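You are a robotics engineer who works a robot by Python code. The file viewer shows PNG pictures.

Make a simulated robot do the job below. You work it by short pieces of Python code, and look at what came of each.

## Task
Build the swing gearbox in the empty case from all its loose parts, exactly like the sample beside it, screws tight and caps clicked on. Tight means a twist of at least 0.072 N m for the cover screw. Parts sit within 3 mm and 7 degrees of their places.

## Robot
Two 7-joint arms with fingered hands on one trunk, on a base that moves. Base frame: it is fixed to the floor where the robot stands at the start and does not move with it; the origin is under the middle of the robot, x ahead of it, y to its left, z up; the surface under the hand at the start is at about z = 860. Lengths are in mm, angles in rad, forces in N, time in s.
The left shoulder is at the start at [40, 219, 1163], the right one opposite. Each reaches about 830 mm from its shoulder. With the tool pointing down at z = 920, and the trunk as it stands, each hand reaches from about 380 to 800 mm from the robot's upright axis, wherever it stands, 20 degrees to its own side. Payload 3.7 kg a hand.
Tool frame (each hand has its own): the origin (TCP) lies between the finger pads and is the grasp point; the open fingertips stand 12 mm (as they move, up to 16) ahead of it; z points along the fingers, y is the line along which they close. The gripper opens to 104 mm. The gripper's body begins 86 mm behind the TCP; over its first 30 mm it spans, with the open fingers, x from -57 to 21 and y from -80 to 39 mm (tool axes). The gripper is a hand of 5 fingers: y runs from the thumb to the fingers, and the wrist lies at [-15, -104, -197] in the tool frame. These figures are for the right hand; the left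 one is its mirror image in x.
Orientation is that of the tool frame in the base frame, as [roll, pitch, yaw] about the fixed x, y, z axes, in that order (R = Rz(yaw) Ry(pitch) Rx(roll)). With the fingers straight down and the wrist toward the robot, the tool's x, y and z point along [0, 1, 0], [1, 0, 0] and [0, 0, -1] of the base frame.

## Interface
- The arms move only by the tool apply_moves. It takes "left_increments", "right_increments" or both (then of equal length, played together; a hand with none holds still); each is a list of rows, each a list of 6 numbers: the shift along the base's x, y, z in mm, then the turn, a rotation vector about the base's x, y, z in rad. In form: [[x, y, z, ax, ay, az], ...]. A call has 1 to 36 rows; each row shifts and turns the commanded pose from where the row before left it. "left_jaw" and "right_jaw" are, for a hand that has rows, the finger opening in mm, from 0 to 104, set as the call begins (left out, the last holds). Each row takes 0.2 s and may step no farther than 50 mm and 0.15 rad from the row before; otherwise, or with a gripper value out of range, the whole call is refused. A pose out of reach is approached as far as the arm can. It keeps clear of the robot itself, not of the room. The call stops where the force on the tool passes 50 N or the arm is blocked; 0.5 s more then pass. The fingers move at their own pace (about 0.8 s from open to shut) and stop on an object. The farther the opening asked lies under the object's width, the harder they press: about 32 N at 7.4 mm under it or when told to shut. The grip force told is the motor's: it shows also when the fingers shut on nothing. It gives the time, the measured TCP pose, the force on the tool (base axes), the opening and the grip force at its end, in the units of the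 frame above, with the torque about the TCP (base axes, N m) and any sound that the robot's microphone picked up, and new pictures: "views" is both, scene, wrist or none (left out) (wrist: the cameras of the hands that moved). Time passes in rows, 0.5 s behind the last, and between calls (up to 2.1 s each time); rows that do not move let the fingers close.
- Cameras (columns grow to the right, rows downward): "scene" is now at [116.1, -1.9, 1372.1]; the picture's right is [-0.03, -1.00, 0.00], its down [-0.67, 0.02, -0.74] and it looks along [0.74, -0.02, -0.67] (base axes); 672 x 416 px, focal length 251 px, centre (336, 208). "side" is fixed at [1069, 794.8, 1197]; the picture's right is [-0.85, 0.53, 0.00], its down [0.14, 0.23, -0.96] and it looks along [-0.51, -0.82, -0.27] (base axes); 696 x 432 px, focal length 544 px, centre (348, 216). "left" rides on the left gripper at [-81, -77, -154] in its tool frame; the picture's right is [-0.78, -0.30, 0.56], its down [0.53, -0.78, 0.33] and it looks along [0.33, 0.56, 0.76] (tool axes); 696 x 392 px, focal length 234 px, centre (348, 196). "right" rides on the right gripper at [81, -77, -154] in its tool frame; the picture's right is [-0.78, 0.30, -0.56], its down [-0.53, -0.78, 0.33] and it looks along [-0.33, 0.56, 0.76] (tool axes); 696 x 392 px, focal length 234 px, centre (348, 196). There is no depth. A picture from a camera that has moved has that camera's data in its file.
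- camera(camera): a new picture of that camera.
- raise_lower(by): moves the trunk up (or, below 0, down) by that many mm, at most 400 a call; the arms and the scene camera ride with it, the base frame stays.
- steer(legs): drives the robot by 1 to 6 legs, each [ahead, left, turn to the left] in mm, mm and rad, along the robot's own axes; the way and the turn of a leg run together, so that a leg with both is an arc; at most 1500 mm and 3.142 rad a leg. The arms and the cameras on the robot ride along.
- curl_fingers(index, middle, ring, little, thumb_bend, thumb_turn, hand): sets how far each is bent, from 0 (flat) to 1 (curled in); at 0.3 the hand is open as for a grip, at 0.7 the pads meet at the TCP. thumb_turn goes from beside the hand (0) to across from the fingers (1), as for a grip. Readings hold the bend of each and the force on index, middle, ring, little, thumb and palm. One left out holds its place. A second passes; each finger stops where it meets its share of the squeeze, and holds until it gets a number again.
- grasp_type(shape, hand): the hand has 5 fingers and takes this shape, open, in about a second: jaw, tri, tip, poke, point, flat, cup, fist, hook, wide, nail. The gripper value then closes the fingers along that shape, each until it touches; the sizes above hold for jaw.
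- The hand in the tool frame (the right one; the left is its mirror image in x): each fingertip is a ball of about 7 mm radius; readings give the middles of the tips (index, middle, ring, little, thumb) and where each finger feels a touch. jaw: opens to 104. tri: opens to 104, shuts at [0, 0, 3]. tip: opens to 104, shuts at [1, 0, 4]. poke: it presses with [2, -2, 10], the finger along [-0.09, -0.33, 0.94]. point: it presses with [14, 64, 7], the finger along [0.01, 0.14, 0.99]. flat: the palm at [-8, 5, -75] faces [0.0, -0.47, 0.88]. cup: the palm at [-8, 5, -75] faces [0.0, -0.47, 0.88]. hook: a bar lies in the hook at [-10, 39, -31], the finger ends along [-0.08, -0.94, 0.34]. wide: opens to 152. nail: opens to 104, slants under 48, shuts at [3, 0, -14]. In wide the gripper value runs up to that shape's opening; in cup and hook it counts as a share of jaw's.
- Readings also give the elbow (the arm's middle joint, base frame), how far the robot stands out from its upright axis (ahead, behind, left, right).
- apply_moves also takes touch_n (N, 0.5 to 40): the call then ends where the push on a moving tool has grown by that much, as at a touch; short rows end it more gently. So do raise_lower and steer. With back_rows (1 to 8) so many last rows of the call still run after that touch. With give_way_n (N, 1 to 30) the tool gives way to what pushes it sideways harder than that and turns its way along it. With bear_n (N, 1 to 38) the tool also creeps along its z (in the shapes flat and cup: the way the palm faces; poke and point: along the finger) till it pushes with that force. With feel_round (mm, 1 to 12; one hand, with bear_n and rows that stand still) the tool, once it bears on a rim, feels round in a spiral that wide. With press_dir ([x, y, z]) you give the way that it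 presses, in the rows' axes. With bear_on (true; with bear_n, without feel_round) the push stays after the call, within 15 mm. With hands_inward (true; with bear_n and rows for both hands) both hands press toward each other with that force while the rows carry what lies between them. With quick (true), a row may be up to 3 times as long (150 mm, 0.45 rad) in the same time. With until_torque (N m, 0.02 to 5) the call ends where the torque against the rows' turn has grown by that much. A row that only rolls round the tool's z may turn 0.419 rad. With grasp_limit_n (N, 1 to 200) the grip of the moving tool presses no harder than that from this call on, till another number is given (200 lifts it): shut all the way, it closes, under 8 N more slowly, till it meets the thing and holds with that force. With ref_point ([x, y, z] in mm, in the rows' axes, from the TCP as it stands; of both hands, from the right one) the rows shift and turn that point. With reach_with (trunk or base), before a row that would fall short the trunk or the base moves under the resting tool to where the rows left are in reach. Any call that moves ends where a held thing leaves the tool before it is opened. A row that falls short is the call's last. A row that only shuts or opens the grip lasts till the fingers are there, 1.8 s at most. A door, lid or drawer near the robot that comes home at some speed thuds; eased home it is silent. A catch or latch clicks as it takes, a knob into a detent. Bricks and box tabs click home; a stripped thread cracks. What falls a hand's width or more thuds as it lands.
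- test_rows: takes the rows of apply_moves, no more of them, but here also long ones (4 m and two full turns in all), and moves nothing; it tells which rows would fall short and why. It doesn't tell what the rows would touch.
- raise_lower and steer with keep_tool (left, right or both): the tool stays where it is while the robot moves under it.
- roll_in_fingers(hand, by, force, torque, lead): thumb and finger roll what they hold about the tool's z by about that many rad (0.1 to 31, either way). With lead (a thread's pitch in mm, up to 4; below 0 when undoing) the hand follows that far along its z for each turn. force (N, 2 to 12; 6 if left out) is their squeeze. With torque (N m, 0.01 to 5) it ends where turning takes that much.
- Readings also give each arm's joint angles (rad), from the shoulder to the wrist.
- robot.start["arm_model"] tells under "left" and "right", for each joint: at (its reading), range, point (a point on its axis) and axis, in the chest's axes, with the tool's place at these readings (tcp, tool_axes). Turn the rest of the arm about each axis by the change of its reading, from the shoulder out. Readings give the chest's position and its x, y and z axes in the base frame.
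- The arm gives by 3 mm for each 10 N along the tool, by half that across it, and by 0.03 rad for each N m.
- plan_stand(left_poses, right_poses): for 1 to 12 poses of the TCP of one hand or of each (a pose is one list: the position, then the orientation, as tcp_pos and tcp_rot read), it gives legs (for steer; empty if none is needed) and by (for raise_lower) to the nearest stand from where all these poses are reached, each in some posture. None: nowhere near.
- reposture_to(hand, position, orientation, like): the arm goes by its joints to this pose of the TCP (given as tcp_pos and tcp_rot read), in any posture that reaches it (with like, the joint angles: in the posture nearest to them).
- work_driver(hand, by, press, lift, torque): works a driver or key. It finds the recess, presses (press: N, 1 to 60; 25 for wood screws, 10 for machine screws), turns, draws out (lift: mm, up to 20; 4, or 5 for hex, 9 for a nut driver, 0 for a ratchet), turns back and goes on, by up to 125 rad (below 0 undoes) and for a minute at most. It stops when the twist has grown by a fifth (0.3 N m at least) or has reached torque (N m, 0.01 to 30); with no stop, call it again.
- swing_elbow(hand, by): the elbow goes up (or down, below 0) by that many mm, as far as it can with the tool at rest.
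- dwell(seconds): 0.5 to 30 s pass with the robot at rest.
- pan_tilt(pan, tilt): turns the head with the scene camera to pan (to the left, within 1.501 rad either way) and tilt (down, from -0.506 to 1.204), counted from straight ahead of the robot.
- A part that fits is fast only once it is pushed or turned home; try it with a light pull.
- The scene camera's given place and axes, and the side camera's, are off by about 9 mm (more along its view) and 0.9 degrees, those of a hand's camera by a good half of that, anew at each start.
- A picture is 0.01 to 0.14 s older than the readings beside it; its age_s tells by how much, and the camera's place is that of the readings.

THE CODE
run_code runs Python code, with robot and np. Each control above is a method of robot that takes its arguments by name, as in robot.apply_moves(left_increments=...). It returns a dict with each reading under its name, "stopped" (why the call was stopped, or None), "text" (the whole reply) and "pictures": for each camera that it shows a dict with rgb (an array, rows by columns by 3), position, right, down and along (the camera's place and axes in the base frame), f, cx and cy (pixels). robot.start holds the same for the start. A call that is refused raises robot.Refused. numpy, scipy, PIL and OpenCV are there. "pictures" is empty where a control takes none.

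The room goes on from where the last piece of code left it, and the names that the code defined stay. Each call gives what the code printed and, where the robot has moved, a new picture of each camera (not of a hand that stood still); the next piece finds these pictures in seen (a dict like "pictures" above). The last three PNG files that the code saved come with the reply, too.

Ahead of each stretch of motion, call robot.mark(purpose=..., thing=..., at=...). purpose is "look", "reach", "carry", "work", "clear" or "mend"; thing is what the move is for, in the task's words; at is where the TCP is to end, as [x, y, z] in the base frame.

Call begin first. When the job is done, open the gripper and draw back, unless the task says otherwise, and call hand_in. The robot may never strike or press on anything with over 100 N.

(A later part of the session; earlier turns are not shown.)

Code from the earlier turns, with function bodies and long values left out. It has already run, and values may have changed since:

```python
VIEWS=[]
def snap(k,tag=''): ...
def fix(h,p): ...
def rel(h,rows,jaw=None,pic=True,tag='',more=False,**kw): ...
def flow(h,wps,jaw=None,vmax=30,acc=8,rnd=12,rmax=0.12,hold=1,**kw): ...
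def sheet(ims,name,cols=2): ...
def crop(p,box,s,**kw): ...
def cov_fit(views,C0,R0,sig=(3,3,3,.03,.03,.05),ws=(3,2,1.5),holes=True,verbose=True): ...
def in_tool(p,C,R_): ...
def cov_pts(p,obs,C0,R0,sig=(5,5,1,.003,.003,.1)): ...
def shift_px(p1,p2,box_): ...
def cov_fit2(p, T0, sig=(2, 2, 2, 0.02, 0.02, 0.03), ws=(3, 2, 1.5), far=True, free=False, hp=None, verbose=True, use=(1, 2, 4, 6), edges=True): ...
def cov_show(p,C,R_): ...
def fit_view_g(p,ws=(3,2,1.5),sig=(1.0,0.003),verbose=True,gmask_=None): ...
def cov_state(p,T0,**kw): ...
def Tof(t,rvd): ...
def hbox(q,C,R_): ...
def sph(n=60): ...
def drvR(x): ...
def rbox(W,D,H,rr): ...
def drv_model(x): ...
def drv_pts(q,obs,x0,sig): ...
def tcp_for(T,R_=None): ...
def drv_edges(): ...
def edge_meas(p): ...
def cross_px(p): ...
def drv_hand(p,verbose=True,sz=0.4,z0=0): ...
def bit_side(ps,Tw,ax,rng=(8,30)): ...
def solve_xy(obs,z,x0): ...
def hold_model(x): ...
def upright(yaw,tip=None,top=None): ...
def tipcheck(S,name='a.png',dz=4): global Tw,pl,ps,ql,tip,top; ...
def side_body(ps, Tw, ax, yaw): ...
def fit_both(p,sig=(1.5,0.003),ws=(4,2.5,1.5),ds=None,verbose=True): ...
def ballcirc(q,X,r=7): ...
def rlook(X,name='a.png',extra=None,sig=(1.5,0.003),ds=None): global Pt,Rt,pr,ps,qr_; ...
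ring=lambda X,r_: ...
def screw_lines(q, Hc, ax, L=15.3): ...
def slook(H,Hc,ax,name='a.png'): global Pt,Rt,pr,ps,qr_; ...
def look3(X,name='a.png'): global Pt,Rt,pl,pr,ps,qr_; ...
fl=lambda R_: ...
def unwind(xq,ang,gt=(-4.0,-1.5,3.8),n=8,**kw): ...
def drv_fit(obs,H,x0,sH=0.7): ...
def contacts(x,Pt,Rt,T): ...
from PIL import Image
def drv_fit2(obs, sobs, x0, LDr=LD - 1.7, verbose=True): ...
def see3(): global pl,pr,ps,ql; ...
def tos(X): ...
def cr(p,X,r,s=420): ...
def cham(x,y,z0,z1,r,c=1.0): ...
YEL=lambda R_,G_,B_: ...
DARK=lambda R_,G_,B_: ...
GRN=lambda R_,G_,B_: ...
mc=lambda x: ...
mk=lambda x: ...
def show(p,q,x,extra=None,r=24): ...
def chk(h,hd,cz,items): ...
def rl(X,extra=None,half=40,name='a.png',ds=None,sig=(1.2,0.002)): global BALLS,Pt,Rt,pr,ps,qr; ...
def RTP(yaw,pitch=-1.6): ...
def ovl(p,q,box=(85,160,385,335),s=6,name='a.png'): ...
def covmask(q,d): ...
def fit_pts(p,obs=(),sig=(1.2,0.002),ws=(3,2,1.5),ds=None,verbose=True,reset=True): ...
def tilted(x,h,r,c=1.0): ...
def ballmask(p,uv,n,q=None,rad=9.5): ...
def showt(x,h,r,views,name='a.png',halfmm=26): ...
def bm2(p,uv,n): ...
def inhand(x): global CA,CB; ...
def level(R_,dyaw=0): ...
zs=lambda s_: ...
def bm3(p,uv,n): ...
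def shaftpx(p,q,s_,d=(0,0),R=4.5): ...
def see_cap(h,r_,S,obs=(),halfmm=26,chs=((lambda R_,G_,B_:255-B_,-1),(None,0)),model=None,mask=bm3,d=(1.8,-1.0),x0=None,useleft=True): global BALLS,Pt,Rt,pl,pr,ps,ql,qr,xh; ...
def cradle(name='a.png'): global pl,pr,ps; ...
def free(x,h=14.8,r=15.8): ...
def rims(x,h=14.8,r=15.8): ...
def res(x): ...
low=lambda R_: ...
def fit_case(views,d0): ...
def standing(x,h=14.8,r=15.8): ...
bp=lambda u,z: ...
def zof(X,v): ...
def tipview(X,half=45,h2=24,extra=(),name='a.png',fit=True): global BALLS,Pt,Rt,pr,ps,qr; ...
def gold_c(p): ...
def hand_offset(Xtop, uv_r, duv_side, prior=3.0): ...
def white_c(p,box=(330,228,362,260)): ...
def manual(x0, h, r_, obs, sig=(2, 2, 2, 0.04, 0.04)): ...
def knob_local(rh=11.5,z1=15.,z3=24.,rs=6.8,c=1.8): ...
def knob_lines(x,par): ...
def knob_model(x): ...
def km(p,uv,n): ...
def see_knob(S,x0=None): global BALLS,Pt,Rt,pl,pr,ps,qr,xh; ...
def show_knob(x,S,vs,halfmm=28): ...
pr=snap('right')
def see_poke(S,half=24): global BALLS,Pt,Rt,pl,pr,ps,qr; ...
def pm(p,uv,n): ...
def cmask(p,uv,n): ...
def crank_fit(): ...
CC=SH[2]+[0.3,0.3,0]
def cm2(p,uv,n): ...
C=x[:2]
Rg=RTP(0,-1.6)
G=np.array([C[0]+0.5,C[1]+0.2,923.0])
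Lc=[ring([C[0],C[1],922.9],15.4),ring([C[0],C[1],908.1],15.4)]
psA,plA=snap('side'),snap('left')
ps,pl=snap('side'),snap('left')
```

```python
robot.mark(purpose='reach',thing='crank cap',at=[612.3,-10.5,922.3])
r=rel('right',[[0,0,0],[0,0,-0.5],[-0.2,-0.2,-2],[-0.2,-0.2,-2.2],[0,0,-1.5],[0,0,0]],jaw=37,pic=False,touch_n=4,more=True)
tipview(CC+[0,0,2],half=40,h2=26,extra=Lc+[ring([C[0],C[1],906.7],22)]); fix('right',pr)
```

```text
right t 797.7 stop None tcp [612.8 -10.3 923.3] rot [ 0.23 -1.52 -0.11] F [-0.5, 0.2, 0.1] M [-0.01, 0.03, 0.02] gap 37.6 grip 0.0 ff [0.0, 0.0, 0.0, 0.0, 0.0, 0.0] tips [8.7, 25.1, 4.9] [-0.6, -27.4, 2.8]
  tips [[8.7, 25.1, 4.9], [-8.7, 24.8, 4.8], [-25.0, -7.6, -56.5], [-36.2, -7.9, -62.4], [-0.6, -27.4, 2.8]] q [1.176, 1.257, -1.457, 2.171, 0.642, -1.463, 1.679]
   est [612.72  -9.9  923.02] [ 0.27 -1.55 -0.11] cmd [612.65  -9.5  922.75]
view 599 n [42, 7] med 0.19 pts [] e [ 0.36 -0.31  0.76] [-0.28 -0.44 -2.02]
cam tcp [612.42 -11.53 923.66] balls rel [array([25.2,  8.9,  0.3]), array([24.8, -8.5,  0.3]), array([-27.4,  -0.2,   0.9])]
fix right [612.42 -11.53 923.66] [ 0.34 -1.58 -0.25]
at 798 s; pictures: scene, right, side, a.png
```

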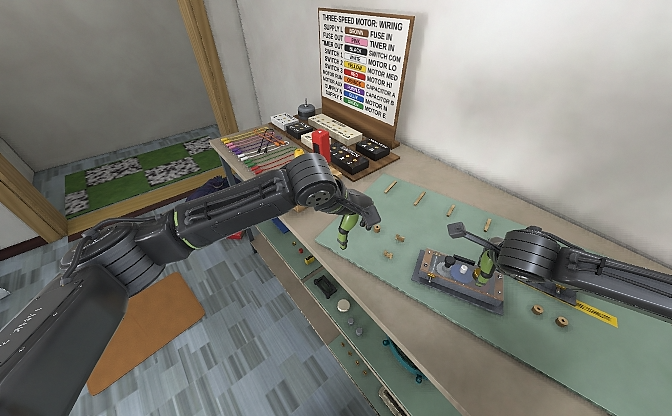

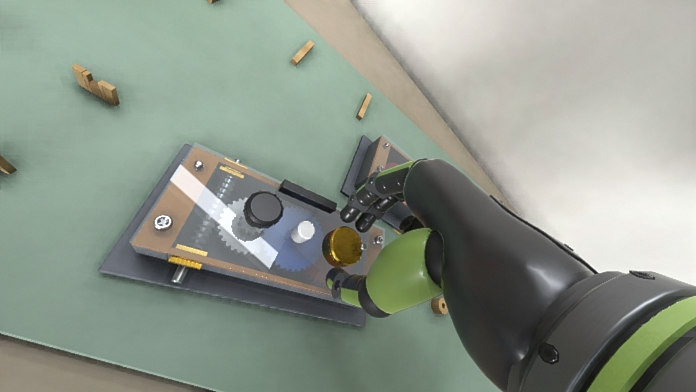

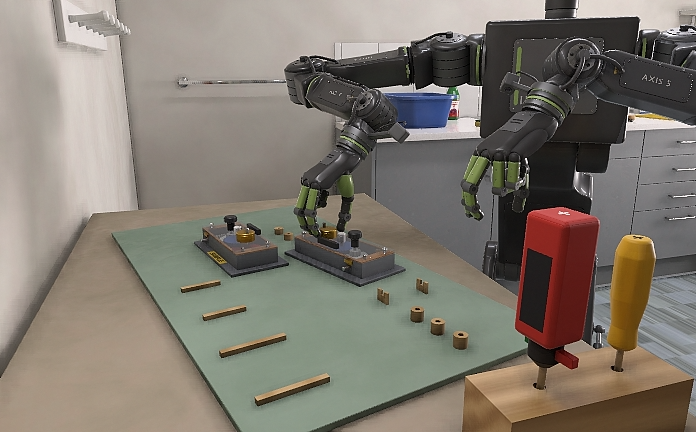

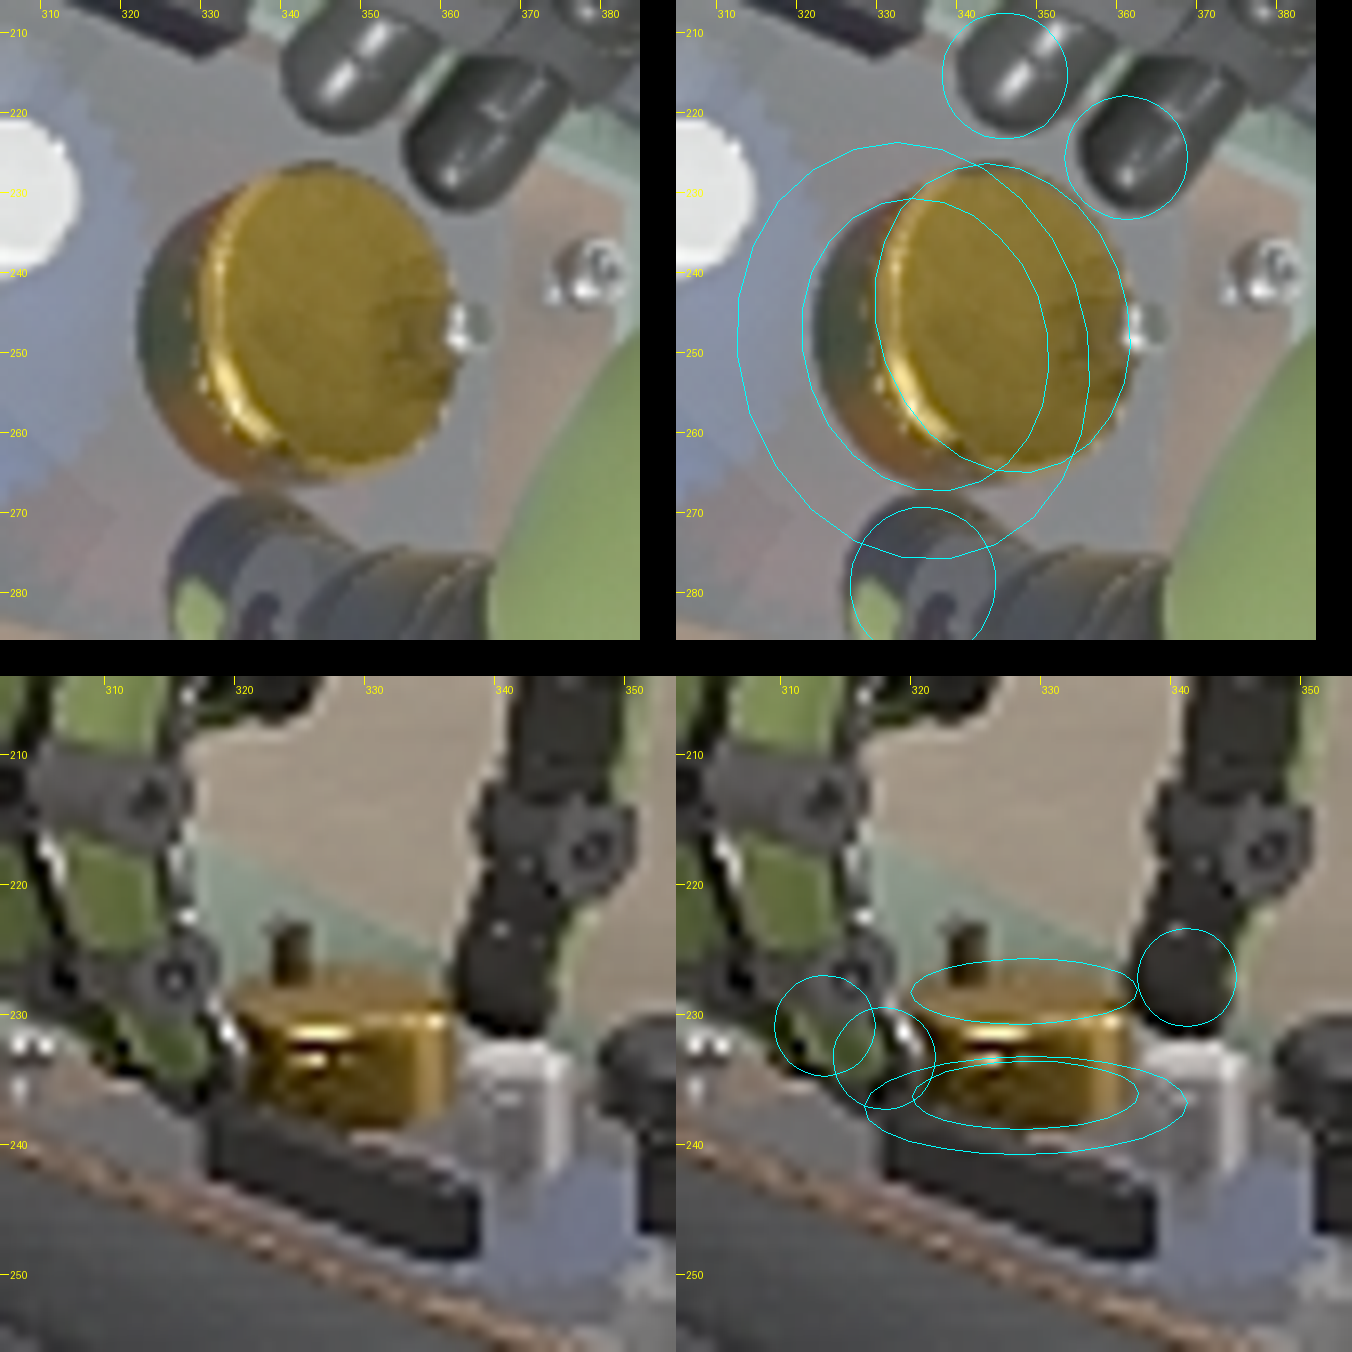

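```python
r=rel('right',[[0,0.1,-0.7]]*3,pic=False,touch_n=3)
r=rel('right',[[0,0,0]]*3,jaw=0,pic=False,grasp_limit_n=14,more=True)
psA,plA=snap('side'),snap('left')
robot.mark(purpose='work',thing='crank cap',at=[612.4,-11,923.5])
r=rel('right',[[0,0,0.7]]*5+[[0,0,0]]*2,pic=False,touch_n=5.5,more=True)
ps,pl=snap('side'),snap('left')
sheet([crop(psA,(280,210,410,290),7,gamma=0.7),crop(ps,(280,210,410,290),7,gamma=0.7),crop(plA,(465,0,585,80),7,gamma=0.7),crop(pl,(465,0,585,80),7,gamma=0.7)],'a.png',2)
```

```text
right t 798.5 stop None tcp [614.   -9.6 922. ] rot [ 0.23 -1.52 -0.11] F [-0.3, 0.7, 0.3] M [0.0, 0.0, -0.02] gap 37.6 grip 0.0 ff [0.1, 0.1, 0.0, 0.0, 0.0, 0.0] tips [8.7, 25.1, 4.9] [-0.6, -27.4, 2.8]
   est [613.21 -10.42 921.78] [ 0.28 -1.55 -0.18] cmd [612.42 -11.23 921.56]
right t 800.8 stop None tcp [613.3  -9.  920.1] rot [ 0.23 -1.52 -0.11] F [-0.1, -0.3, 0.6] M [0.01, 0.01, 0.01] gap 24.1 grip 14.2 ff [5.9, 6.0, 0.0, 0.0, 12.5, 0.0] tips [8.6, 17.8, 3.3] [0.2, -20.9, 3.5]
  tips [[8.6, 17.8, 3.3], [-7.5, 18.6, 3.4], [-24.7, -4.7, -65.1], [-37.3, -6.6, -70.2], [0.2, -20.9, 3.5]] q [1.171, 1.255, -1.461, 2.169, 0.634, -1.461, 1.684]
  extra {'left_mean force': [0.1, 0.12, 0.04], 'right_mean force': [-0.28, -0.32, 0.15], 'right_touch': [[6.4, 13.5, 2.0], [-6.4, 14.5, 2.6], None, None, [0.4, -16.2, 2.8]]}
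   est [613.25  -9.71 920.94] [ 0.26 -1.54 -0.14] cmd [613.21 -10.42 921.78]
right t 803.3 stop None tcp [611.1  -9.4 924.5] rot [ 0.23 -1.52 -0.11] F [-0.4, 0.3, -2.0] M [0.0, 0.01, 0.0] gap 23.5 grip 13.5 ff [6.1, 6.2, 0.1, 0.0, 11.6, 0.0] tips [9.6, 19.8, 4.3] [0.2, -20.9, 3.5]
  tips [[9.6, 19.8, 4.3], [-7.5, 18.6, 3.4], [-24.9, -5.5, -65.9], [-37.0, -5.3, -71.1], [0.2, -20.9, 3.5]] q [1.176, 1.257, -1.454, 2.178, 0.642, -1.47, 1.681]
  extra {'left_mean force': [0.01, -0.2, 0.09], 'right_mean force': [0.3, -0.28, -1.24], 'right_touch': [[7.1, 14.5, 2.8], [-6.0, 14.6, 2.6], None, None, [0.3, -15.5, 2.4]], 'heard': 'pop'}
   est [612.18  -9.55 924.47] [ 0.24 -1.53 -0.12] cmd [613.25  -9.71 924.44]
at 803 s; pictures: scene, right, side, a.png
```

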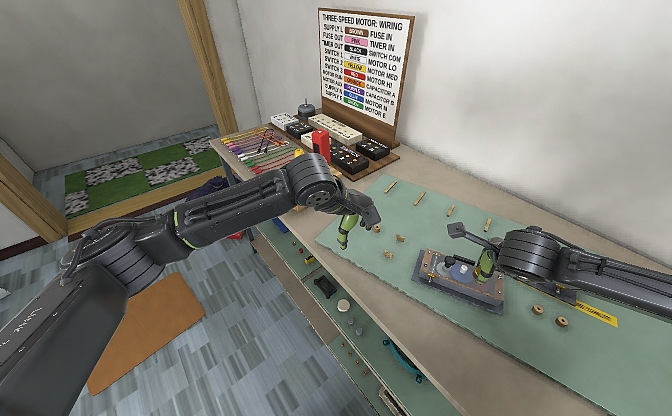

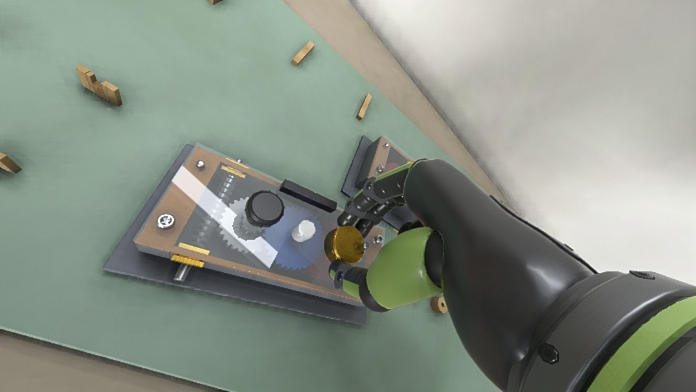

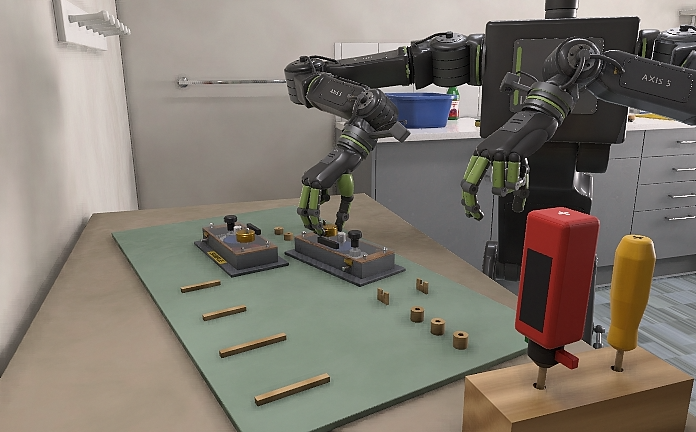

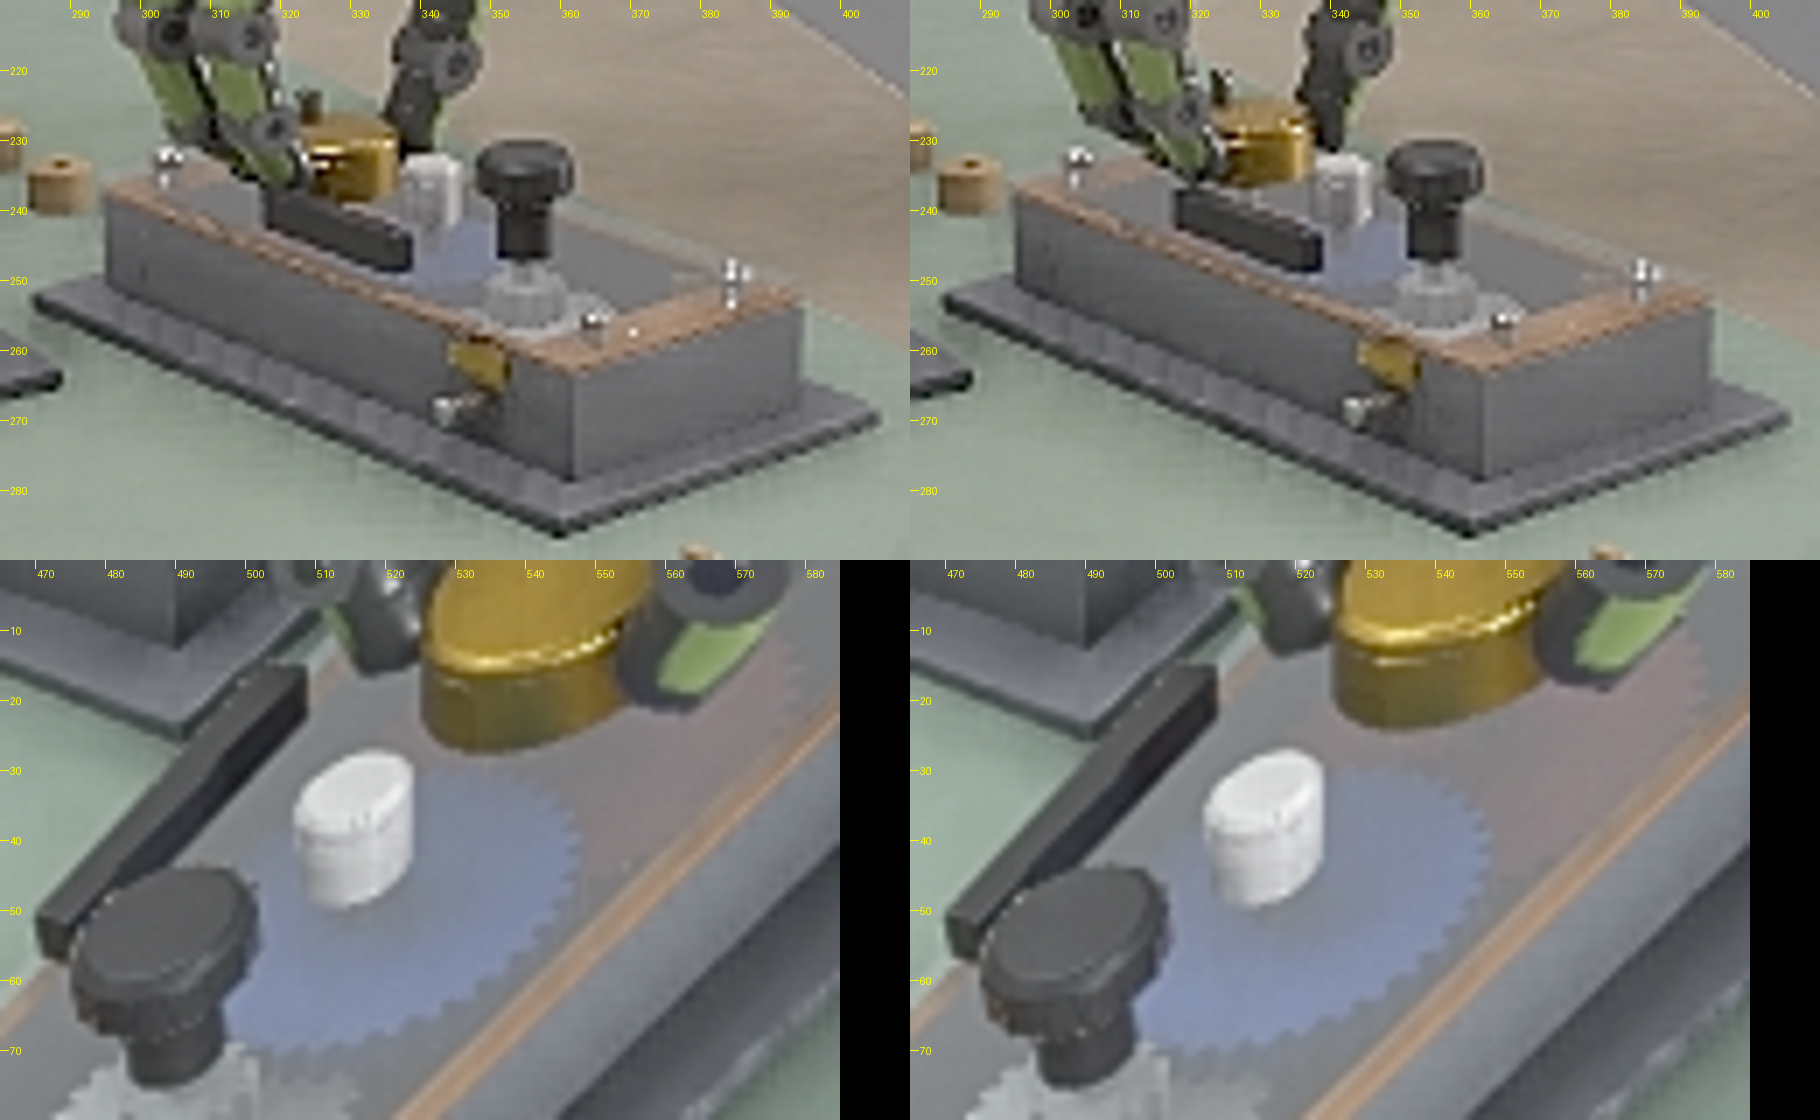

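```python
prA=VIEWS[599]; pr=snap('right')
sheet([crop(psA,(312,216,352,252),20,gamma=0.7),crop(ps,(312,216,352,252),20,gamma=0.7)],'a.png',2)
def enh(p,box,s):
    im=p['rgb'][box[1]:box[3],box[0]:box[2]].astype(float); d=im[...,0]-im[...,1]; d=np.clip((d+3)*10,0,255).astype(np.uint8); return Image.fromarray(d).resize(((box[2]-box[0])*s,(box[3]-box[1])*s),Image.BICUBIC).convert('RGB')
sheet([crop(plA,(515,0,595,60),11,gamma=0.8),crop(pl,(515,0,595,60),11,gamma=0.8),enh(plA,(515,0,595,60),11),enh(pl,(515,0,595,60),11)],'b.png',2)
sheet([crop(prA,(295,215,385,295),10,gamma=0.7),crop(pr,(295,215,385,295),10,gamma=0.7)],'c.png',2)
```

```text
at 803 s; pictures: a.png, b.png, c.png
```

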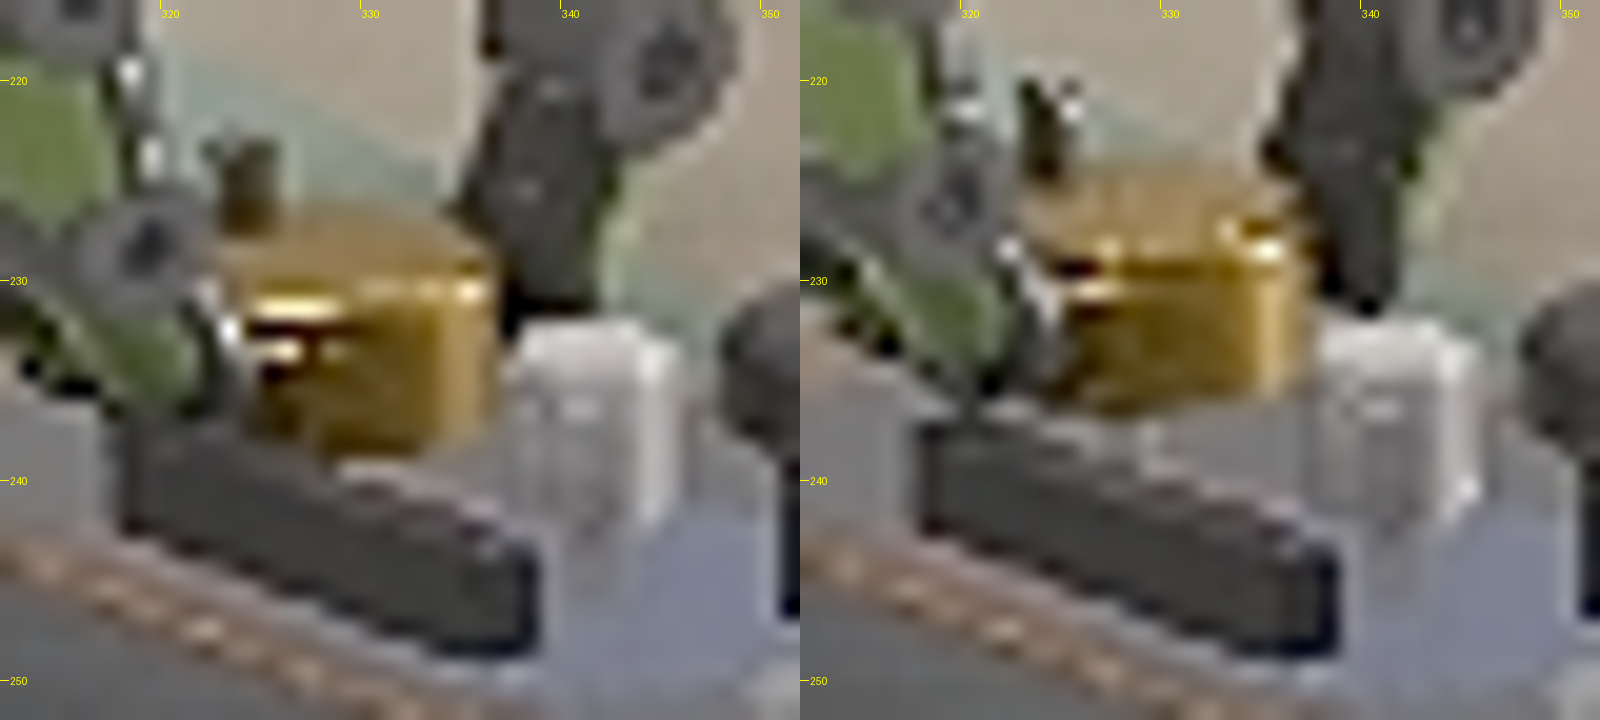

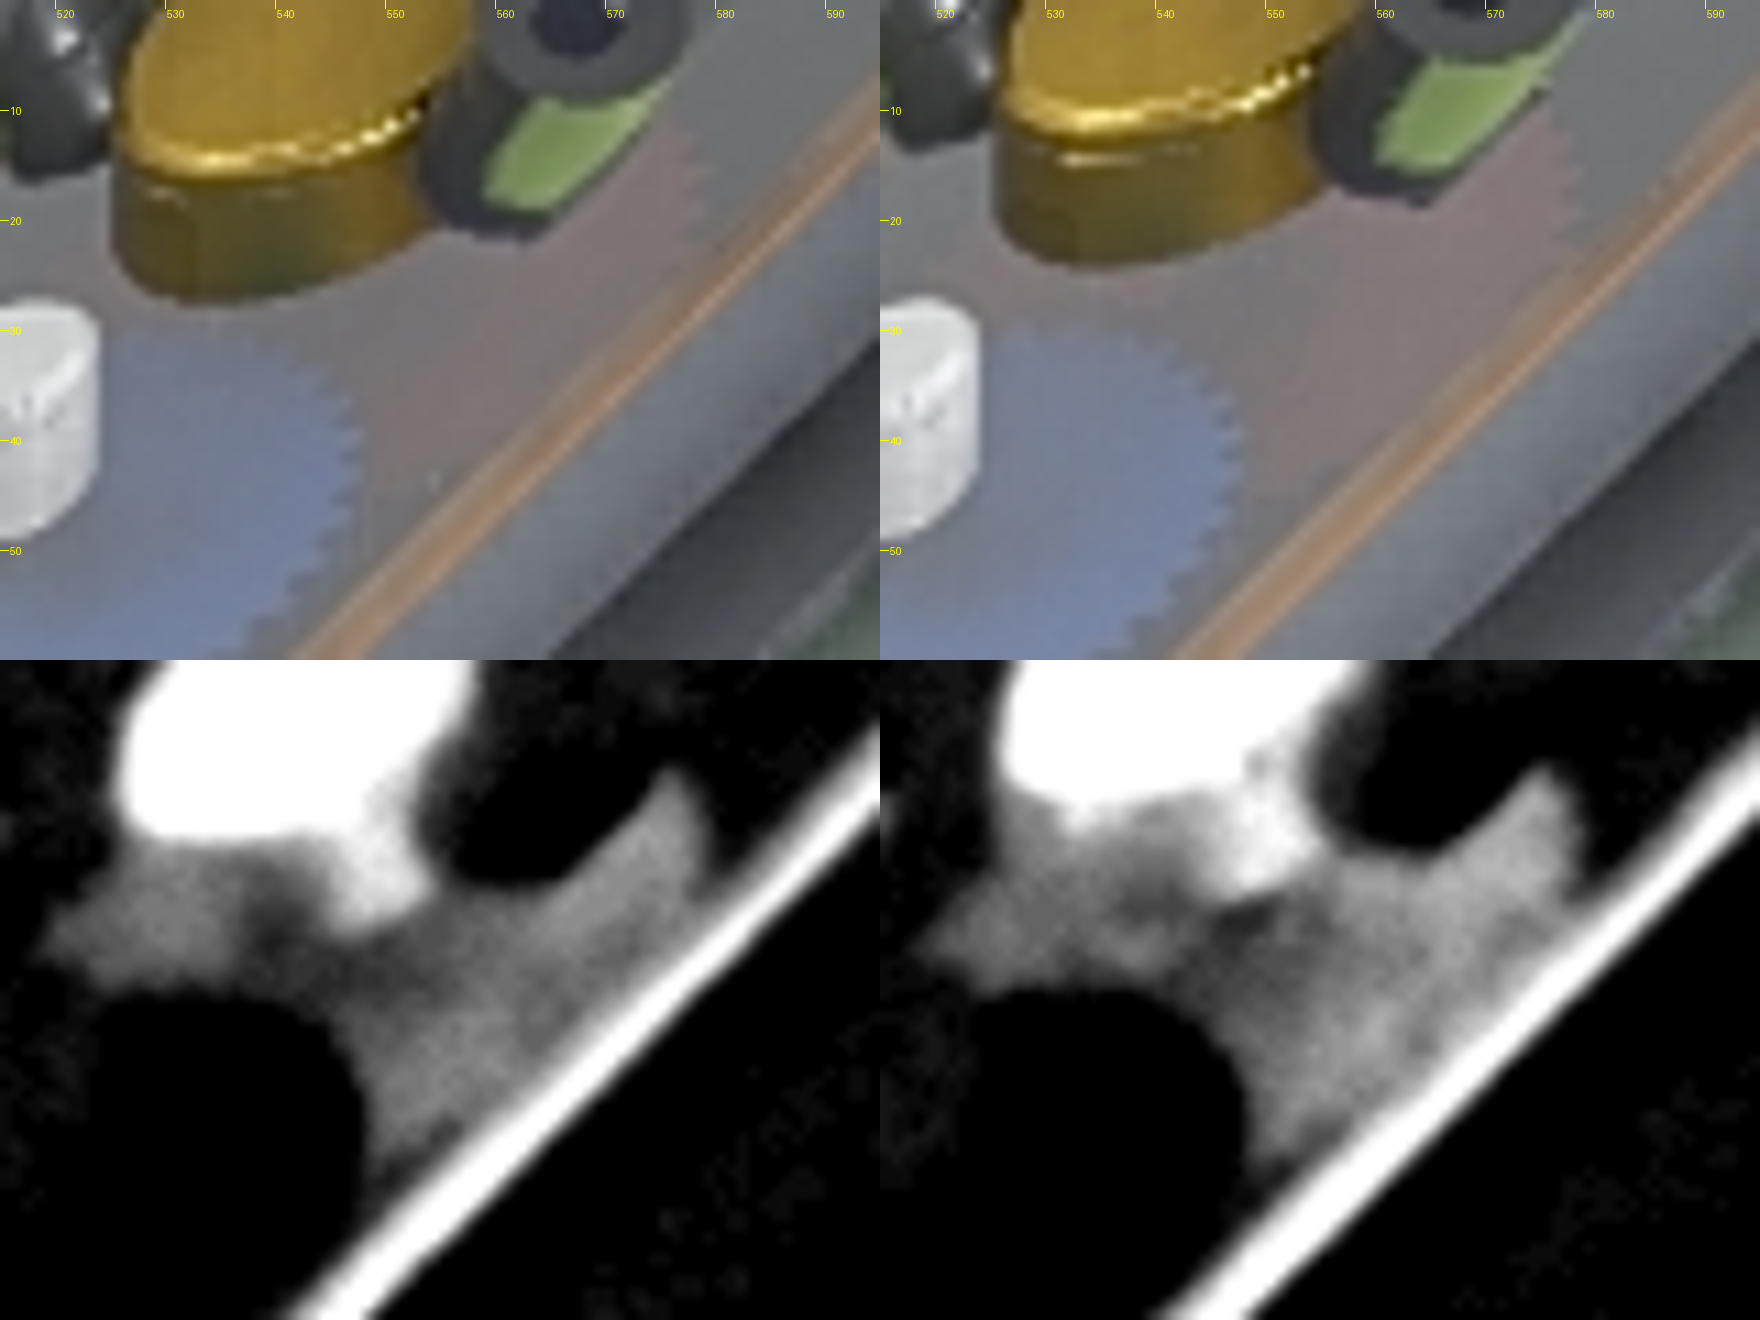

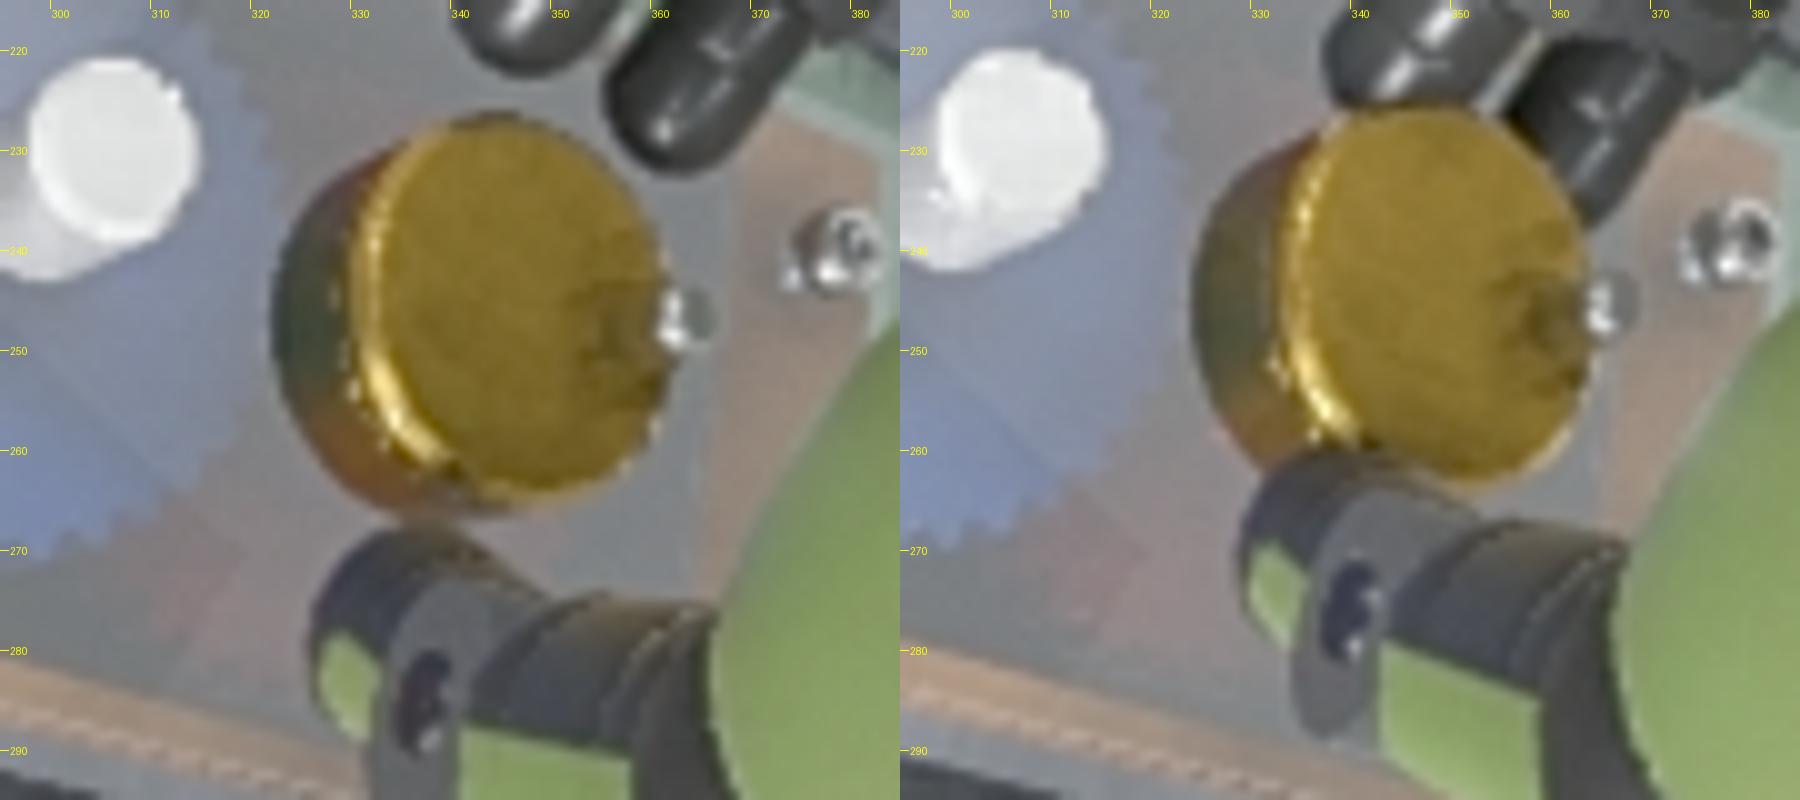

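```python
robot.mark(purpose='mend',thing='crank cap',at=[612.6,-10.5,920])
r=rel('right',[[0.1,0,-0.7]]*8+[[0,0,0]]*2,pic=False,touch_n=7,more=True)
ps,pl,pr=snap('side'),snap('left'),snap('right')
sheet([crop(psA,(312,216,352,252),16,gamma=0.7),crop(ps,(312,216,352,252),16,gamma=0.7),crop(pr,(310,215,385,285),8,gamma=0.7),crop(plA,(515,0,585,50),9,gamma=0.8),crop(pl,(515,0,585,50),9,gamma=0.8)],'a.png',3)
```

```text
right t 805.5 stop None tcp [612.6  -8.2 920.5] rot [ 0.23 -1.52 -0.11] F [0.4, 0.3, 2.4] M [-0.02, -0.03, 0.0] gap 23.7 grip 13.5 ff [5.9, 6.5, 0.0, 0.0, 11.8, 0.0] tips [9.5, 18.0, 4.4] [0.2, -20.9, 3.5]
  tips [[9.5, 18.0, 4.4], [-7.5, 18.6, 3.4], [-24.9, -5.5, -65.9], [-37.0, -5.3, -71.1], [0.2, -20.9, 3.5]] q [1.168, 1.253, -1.457, 2.168, 0.634, -1.459, 1.684]
  extra {'left_mean force': [-0.16, 0.0, 0.19], 'right_mean force': [-0.02, 0.02, 2.02], 'right_touch': [[6.9, 13.9, 2.8], [-6.8, 13.9, 3.5], None, None, [-0.4, -15.4, 2.7]]}
   est [612.79  -8.88 919.69] [ 0.23 -1.53 -0.11] cmd [612.98  -9.55 918.87]
at 806 s; pictures: scene, right, side, a.png
```

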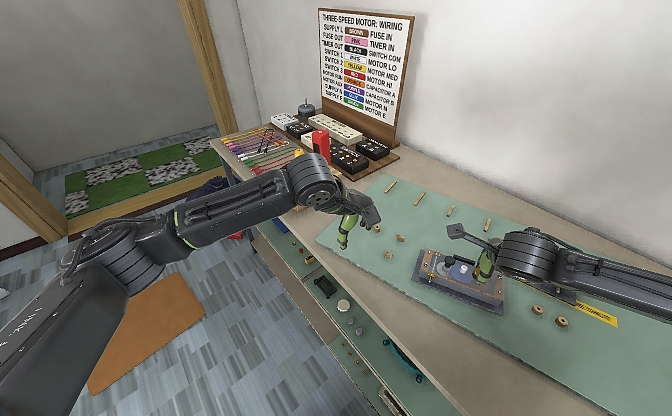

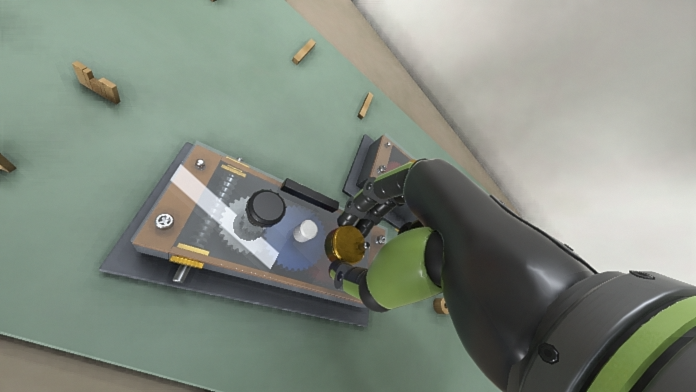

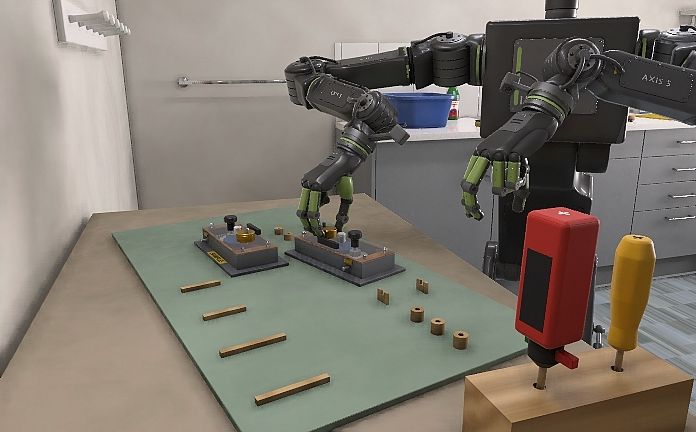

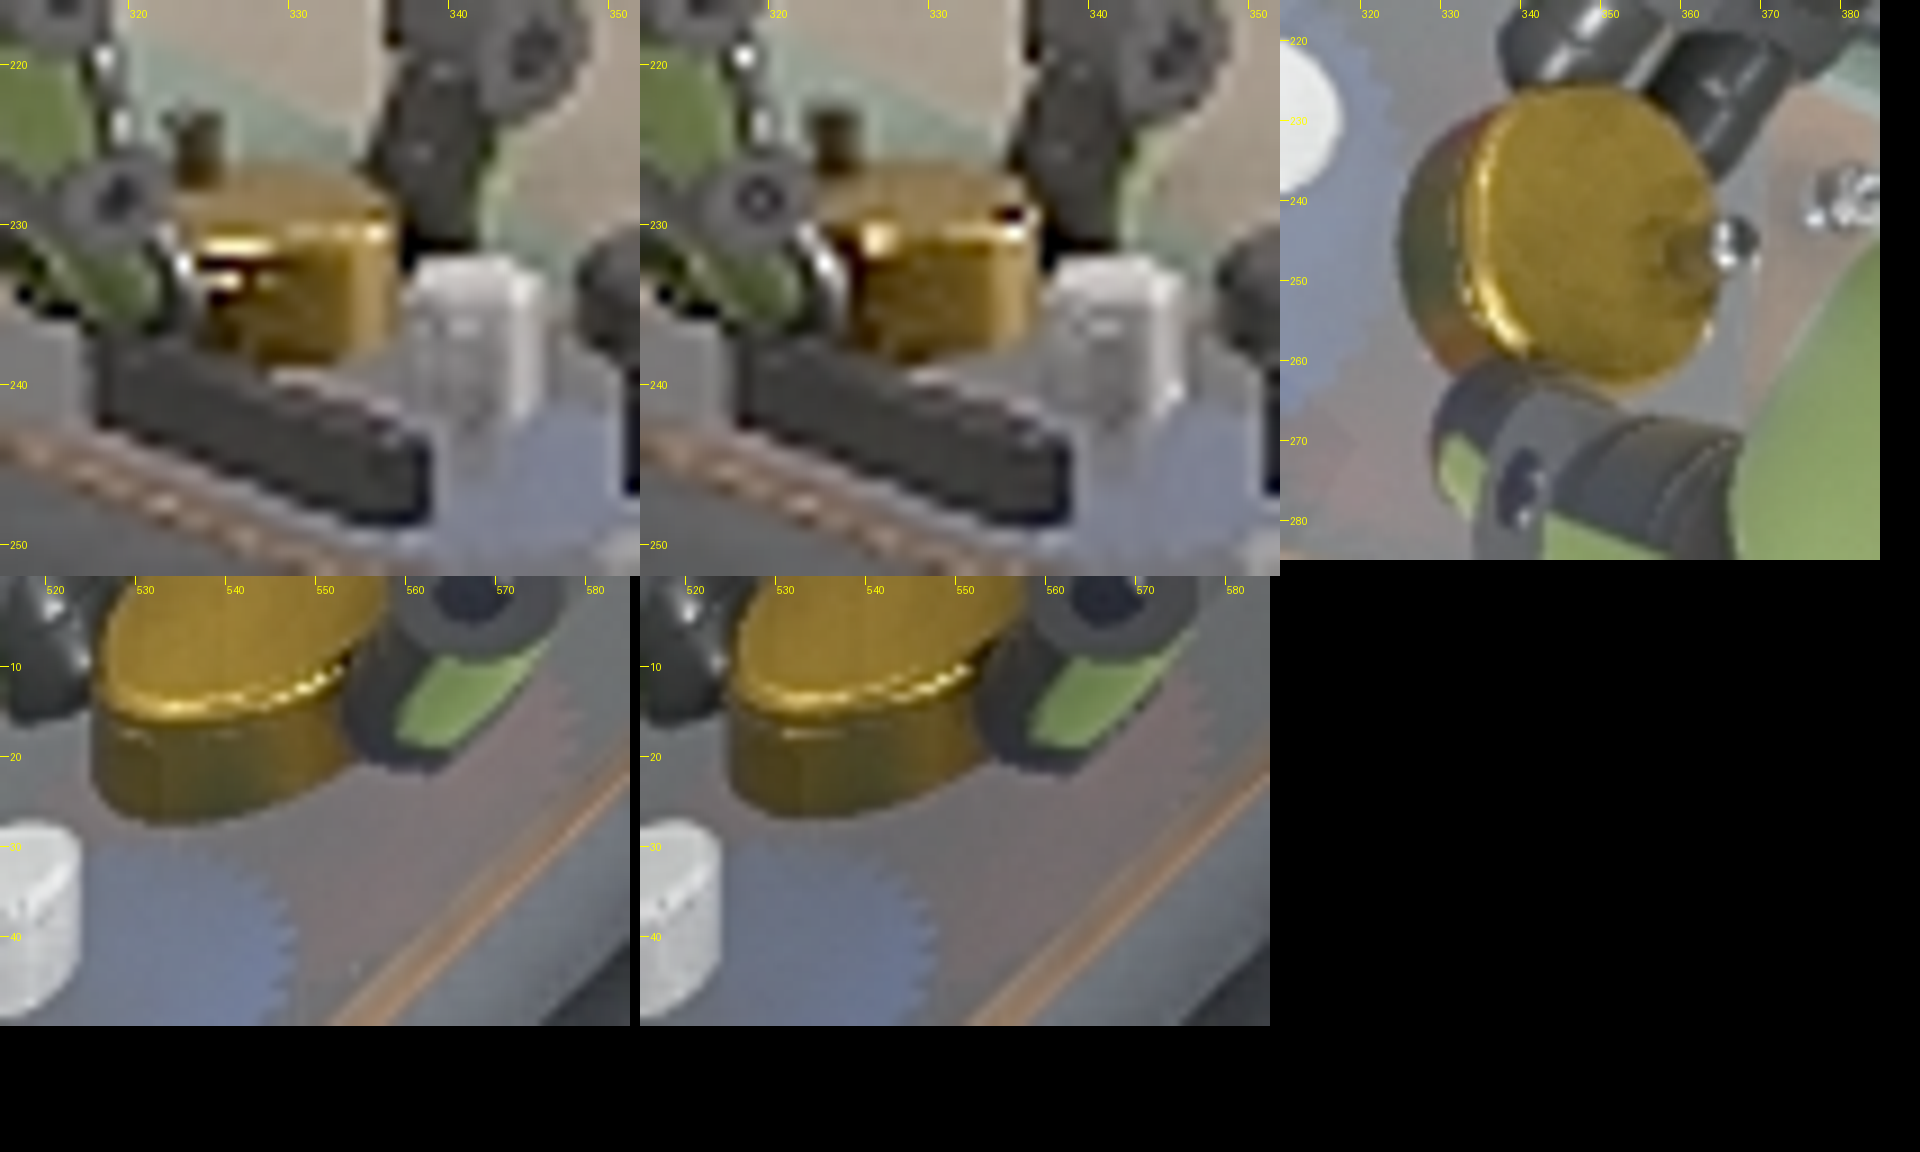

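```python
r=rel('right',[[0,-0.1,-0.5]]*5+[[0,0,0]]*2,pic=False,touch_n=6,more=True)
ps,pl,pr=snap('side'),snap('left'),snap('right')
sheet([crop(psA,(312,216,352,252),16,gamma=0.7),crop(ps,(312,216,352,252),16,gamma=0.7),crop(pr,(310,215,385,285),8,gamma=0.7),crop(plA,(515,0,585,50),9,gamma=0.8),crop(pl,(515,0,585,50),9,gamma=0.8)],'a.png',3)
```

```text
right t 806.9 stop stopped in row 4 (right hand): the force on the tool changed by as much as was asked; the commanded pose now lies on the row's line, as far along as the tool got tcp [612.8  -8.  918.9] rot [ 0.34 -1.52 -0.05] F [-1.2, 2.5, -0.5] M [0.05, -0.03, 0.01] gap 18.9 grip 14.2 ff [4.3, 5.8, 0.0, 0.0, 11.3, 0.0] tips [8.2, 13.6, 3.4] [3.7, -15.4, 2.1]
  tips [[8.2, 13.6, 3.4], [-8.4, 16.4, 4.7], [-25.1, -4.2, -65.9], [-37.0, -5.3, -71.1], [3.7, -15.4, 2.1]] q [1.164, 1.253, -1.457, 2.166, 0.632, -1.454, 1.684]
  extra {'right_touch': [[7.4, 12.6, 3.4], [-8.7, 15.6, 4.5], None, None, [1.8, -12.8, 1.8]], 'stopped in row 4 (right hand)': "the force on the tool changed by as much as was asked; the commanded pose now lies on the row's line, as far along as the tool got"}
   est [612.8  -8.  918.9] [ 0.34 -1.52 -0.05] cmd [612.79  -9.38 917.19]
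at 807 s; pictures: scene, right, side, a.png
```

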